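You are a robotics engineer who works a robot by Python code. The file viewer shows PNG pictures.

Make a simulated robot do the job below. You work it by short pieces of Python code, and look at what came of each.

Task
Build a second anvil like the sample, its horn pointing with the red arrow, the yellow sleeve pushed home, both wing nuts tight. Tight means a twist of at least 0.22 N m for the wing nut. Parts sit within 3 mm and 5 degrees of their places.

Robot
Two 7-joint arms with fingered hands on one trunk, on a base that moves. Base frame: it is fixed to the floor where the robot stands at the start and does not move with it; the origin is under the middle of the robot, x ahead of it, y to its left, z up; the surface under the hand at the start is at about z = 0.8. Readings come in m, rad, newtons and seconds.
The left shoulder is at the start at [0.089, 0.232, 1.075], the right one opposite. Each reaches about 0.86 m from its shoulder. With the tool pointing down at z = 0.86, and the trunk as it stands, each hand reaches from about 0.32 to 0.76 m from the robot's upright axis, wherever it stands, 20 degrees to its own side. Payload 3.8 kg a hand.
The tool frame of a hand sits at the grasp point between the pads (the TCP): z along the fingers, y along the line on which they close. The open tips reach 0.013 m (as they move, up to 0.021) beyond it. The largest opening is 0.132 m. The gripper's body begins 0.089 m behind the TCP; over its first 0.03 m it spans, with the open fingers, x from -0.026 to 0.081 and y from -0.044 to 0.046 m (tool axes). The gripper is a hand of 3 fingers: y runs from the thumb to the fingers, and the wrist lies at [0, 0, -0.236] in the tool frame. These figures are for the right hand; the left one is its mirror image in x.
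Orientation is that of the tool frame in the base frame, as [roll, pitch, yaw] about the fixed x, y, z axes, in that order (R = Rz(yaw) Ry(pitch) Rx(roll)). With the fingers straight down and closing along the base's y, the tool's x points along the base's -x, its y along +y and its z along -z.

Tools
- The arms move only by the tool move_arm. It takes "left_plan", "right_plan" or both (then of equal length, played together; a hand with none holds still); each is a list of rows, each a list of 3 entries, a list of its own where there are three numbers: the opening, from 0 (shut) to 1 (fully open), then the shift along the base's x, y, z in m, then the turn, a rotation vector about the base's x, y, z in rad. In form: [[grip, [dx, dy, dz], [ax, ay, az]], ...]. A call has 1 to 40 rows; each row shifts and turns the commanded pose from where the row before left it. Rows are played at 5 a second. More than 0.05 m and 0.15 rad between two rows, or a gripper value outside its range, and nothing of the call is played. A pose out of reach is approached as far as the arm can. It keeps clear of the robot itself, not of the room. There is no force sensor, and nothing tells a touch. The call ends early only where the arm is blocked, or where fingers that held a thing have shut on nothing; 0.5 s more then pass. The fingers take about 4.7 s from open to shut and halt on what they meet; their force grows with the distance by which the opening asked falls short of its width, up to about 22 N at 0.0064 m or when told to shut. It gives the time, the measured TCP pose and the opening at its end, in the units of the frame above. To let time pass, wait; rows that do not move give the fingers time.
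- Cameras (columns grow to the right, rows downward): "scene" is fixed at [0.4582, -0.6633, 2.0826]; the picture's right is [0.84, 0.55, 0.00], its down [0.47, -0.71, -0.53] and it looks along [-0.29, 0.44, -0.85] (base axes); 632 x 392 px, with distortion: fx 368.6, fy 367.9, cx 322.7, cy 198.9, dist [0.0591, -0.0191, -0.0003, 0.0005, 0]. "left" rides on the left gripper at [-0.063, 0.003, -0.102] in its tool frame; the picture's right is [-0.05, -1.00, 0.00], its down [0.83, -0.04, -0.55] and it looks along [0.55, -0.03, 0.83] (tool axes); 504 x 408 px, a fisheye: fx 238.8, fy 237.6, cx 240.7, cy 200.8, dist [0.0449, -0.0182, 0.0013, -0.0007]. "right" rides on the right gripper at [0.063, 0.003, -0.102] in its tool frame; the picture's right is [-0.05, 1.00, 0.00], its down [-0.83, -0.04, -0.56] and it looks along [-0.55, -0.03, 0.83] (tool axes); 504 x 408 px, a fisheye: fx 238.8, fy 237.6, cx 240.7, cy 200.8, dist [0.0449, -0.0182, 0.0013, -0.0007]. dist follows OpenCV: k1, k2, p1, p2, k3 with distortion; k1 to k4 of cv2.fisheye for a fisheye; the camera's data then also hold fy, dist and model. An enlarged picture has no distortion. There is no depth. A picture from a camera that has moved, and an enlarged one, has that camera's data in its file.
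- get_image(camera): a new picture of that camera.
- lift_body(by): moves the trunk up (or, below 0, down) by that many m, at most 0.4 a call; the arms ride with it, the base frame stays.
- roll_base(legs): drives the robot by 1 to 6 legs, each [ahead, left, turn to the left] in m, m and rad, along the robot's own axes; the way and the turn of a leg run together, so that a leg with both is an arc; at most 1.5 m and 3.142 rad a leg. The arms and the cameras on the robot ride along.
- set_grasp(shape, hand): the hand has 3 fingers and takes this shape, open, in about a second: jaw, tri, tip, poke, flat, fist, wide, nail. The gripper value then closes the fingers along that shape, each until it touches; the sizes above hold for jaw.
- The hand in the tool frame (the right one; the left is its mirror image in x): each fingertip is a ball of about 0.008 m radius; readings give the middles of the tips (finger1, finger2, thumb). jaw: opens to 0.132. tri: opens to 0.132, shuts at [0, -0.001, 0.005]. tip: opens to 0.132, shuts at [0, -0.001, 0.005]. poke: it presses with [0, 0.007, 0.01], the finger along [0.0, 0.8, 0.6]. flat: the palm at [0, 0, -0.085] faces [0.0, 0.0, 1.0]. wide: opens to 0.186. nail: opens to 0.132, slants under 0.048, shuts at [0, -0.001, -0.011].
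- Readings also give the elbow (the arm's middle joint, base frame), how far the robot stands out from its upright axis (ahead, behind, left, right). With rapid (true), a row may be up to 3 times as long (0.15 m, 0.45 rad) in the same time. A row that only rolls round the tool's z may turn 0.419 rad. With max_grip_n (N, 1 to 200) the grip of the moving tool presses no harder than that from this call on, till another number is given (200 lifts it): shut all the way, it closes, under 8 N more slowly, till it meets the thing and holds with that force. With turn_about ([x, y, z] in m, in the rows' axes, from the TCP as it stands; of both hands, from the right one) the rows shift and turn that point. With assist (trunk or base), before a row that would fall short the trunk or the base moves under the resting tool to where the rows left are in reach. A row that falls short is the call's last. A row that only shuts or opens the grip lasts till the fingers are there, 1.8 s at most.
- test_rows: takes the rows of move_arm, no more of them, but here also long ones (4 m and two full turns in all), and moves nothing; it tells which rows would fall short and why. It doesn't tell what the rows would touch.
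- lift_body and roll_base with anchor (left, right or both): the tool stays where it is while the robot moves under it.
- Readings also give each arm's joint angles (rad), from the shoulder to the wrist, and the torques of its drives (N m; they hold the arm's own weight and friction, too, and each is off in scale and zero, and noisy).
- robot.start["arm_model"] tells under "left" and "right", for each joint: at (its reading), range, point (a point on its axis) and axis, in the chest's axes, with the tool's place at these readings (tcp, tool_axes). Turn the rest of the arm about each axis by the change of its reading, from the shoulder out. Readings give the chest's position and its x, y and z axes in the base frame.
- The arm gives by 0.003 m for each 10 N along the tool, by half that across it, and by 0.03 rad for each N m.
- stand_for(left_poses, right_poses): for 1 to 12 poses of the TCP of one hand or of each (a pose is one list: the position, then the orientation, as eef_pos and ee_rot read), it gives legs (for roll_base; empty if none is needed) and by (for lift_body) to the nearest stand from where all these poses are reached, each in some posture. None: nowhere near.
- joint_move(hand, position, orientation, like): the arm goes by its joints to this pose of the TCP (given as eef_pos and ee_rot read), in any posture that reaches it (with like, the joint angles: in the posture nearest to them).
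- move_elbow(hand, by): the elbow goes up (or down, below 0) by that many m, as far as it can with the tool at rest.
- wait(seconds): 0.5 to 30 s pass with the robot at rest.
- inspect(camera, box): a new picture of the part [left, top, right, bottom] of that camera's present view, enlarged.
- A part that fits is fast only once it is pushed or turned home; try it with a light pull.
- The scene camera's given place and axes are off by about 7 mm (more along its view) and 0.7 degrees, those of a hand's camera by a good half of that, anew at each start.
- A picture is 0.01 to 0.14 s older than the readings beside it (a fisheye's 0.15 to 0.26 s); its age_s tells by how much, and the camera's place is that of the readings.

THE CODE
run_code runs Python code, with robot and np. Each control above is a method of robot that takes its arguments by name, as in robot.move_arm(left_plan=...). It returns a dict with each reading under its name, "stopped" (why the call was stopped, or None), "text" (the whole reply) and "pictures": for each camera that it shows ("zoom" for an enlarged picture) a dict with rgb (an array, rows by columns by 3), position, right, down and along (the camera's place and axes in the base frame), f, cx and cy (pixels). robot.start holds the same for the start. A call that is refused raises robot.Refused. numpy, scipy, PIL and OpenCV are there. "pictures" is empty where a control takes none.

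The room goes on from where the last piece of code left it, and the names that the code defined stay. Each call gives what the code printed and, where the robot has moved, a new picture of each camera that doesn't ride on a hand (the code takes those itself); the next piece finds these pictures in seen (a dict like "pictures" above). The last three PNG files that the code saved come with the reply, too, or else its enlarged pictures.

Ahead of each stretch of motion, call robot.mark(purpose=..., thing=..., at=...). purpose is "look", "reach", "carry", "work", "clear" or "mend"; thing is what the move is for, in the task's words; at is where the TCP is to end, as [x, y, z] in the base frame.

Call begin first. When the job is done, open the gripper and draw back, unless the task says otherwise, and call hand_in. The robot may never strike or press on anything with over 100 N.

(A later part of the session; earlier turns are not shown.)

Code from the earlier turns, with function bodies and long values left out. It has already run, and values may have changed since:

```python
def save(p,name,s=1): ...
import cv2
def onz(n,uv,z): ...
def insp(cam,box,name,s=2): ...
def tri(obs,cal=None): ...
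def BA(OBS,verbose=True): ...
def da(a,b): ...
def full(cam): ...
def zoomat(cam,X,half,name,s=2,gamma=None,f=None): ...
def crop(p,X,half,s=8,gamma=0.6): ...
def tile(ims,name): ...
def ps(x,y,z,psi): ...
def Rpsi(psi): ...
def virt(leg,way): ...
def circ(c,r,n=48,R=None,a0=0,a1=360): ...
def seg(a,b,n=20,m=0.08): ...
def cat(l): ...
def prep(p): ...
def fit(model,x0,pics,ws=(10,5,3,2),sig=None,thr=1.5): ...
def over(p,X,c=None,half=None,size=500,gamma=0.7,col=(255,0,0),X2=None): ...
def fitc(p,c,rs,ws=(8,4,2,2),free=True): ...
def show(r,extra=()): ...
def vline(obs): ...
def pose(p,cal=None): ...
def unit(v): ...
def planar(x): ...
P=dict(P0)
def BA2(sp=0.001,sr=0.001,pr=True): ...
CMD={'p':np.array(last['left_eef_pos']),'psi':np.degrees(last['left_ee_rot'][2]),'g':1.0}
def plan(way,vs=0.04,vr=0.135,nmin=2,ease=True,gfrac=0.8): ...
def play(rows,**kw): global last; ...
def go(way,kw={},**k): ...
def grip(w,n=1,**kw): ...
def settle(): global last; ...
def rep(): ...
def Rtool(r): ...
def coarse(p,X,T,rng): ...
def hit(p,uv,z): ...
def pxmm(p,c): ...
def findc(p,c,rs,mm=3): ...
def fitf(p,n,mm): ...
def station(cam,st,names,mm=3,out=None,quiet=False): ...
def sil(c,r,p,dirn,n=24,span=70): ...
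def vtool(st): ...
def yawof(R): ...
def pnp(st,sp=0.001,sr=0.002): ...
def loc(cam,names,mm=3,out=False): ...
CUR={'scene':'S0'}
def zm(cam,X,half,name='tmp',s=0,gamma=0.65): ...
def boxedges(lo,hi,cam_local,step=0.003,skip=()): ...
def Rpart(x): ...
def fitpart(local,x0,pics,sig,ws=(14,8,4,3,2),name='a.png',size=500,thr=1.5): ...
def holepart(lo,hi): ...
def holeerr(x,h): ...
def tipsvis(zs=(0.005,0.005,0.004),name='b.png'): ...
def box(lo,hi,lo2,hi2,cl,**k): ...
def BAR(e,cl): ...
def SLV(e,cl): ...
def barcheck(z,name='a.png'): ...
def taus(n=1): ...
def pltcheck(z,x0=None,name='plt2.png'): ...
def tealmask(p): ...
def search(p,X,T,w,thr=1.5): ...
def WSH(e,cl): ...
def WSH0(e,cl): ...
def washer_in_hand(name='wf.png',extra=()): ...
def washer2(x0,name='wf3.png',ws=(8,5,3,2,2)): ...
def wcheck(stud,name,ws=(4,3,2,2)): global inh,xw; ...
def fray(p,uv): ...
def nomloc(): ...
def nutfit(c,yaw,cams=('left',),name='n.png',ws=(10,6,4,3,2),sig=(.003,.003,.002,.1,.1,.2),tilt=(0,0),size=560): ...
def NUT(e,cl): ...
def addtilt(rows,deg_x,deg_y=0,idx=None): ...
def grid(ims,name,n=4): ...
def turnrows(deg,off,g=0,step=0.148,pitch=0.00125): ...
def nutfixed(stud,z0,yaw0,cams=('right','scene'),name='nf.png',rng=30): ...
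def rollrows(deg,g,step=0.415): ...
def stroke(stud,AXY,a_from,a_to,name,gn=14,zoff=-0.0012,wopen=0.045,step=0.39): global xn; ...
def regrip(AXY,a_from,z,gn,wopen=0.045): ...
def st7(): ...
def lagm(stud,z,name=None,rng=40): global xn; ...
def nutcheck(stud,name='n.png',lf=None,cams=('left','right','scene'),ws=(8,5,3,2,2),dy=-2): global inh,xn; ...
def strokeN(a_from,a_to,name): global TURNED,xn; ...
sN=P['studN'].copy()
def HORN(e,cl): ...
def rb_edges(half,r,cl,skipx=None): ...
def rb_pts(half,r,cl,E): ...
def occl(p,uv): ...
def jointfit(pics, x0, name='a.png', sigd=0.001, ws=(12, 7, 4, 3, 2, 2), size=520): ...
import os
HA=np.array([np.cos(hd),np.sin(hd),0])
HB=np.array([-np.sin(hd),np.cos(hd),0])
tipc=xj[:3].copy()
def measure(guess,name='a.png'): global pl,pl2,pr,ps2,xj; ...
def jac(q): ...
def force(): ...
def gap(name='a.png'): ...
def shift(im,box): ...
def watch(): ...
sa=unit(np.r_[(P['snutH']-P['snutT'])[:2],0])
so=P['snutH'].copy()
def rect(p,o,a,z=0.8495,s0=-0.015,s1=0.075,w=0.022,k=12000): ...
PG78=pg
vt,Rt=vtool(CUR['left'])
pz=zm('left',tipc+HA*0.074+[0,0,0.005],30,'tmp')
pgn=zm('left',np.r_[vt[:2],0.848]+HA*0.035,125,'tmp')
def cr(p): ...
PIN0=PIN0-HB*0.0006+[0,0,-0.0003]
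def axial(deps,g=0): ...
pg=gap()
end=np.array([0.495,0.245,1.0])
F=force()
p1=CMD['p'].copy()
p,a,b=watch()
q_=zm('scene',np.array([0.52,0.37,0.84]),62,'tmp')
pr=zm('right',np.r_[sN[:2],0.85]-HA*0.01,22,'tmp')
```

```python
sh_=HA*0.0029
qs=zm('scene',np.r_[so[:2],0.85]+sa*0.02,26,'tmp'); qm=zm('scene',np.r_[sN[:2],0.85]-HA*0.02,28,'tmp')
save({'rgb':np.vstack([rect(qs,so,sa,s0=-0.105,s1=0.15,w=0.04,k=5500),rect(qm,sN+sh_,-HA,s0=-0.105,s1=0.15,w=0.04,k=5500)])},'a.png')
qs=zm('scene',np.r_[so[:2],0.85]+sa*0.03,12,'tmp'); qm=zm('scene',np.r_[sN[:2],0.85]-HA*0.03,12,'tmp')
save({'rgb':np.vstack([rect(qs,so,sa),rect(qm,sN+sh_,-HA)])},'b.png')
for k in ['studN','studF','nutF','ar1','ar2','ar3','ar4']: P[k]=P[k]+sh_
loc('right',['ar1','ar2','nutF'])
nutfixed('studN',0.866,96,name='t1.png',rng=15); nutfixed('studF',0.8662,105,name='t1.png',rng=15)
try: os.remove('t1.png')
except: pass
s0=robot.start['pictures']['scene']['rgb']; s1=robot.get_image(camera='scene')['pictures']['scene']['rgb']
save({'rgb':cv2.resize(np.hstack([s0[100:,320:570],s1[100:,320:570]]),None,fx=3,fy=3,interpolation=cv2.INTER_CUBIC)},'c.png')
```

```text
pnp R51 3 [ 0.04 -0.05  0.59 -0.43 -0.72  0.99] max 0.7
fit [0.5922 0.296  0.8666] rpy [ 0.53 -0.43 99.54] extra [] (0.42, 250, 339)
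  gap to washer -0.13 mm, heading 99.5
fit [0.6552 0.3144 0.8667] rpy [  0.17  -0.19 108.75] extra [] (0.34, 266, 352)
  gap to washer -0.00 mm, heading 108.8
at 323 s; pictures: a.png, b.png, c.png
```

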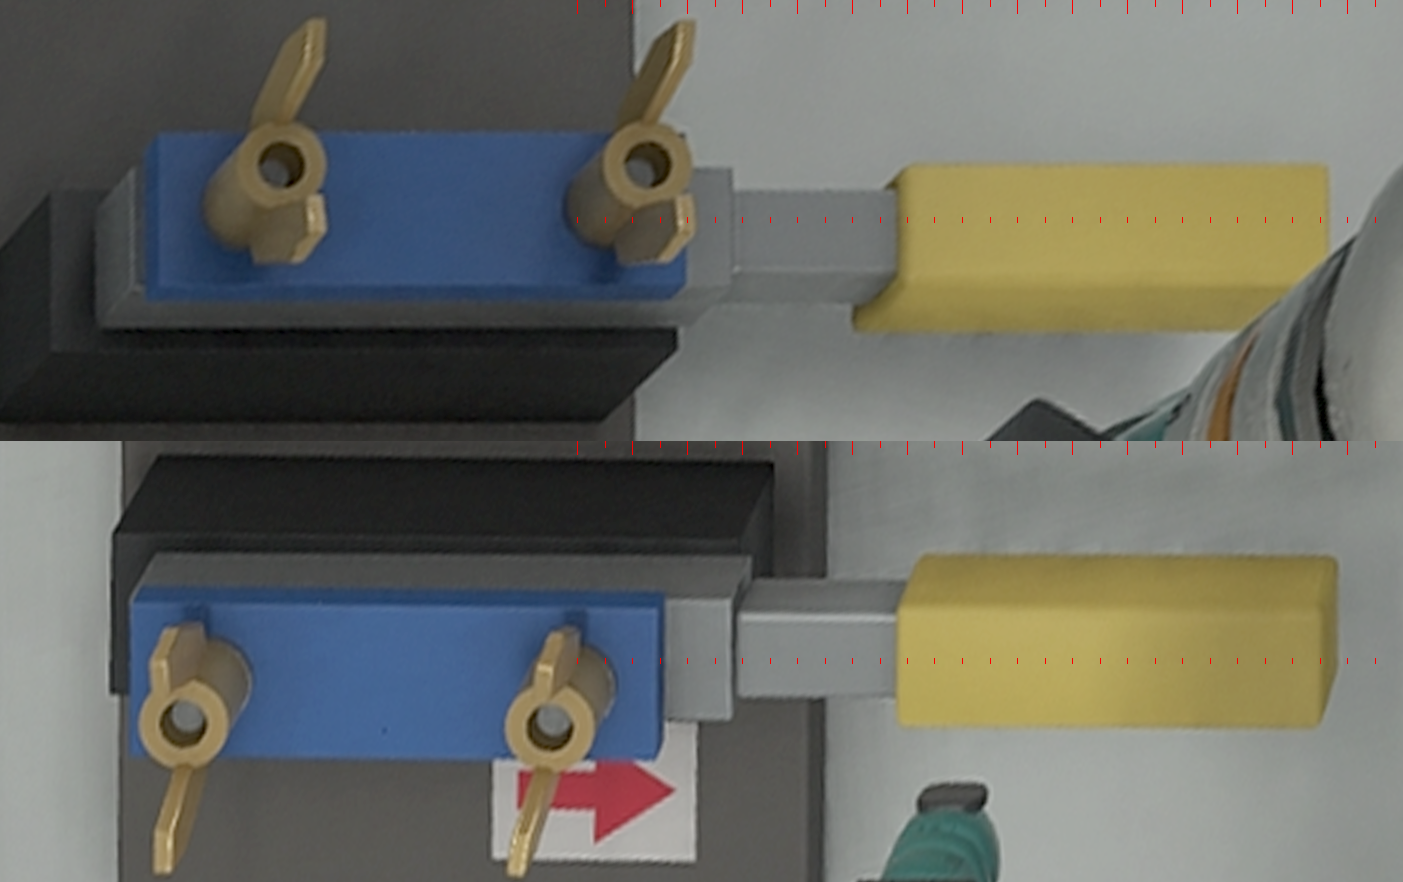

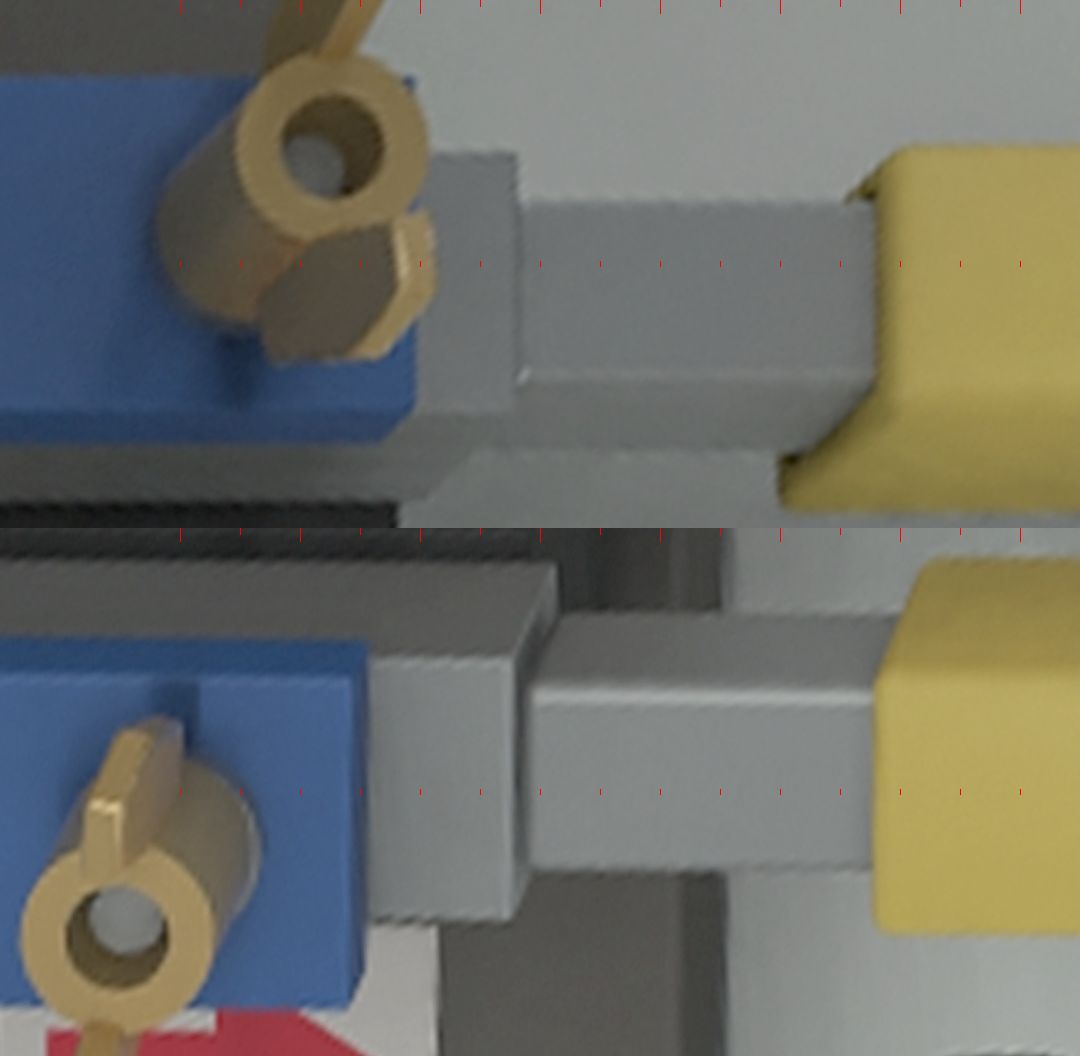

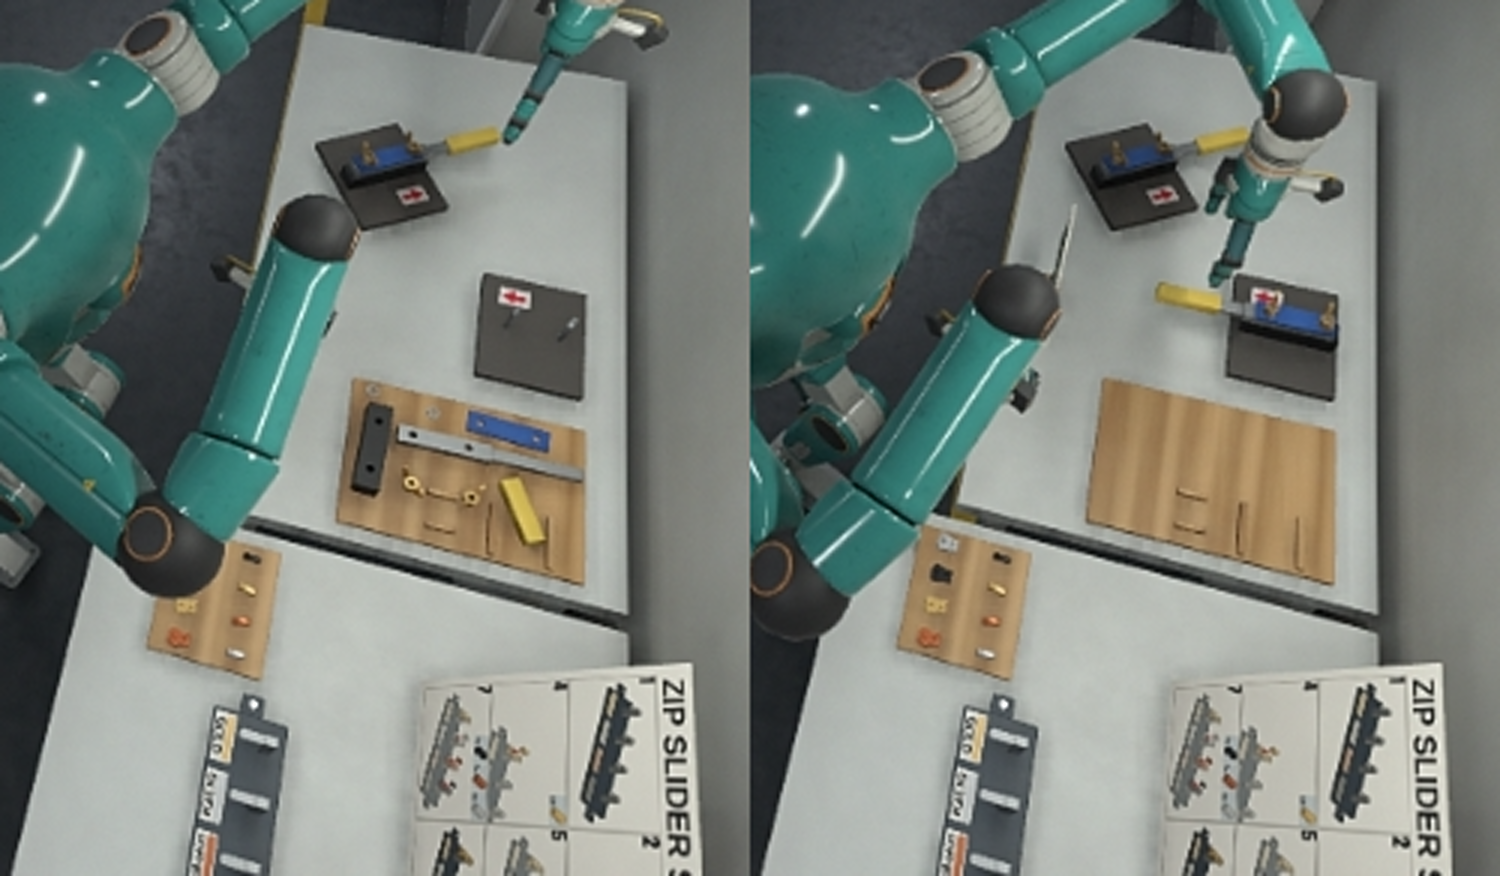

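Request:
hand_in()

```text
Handed in.
```

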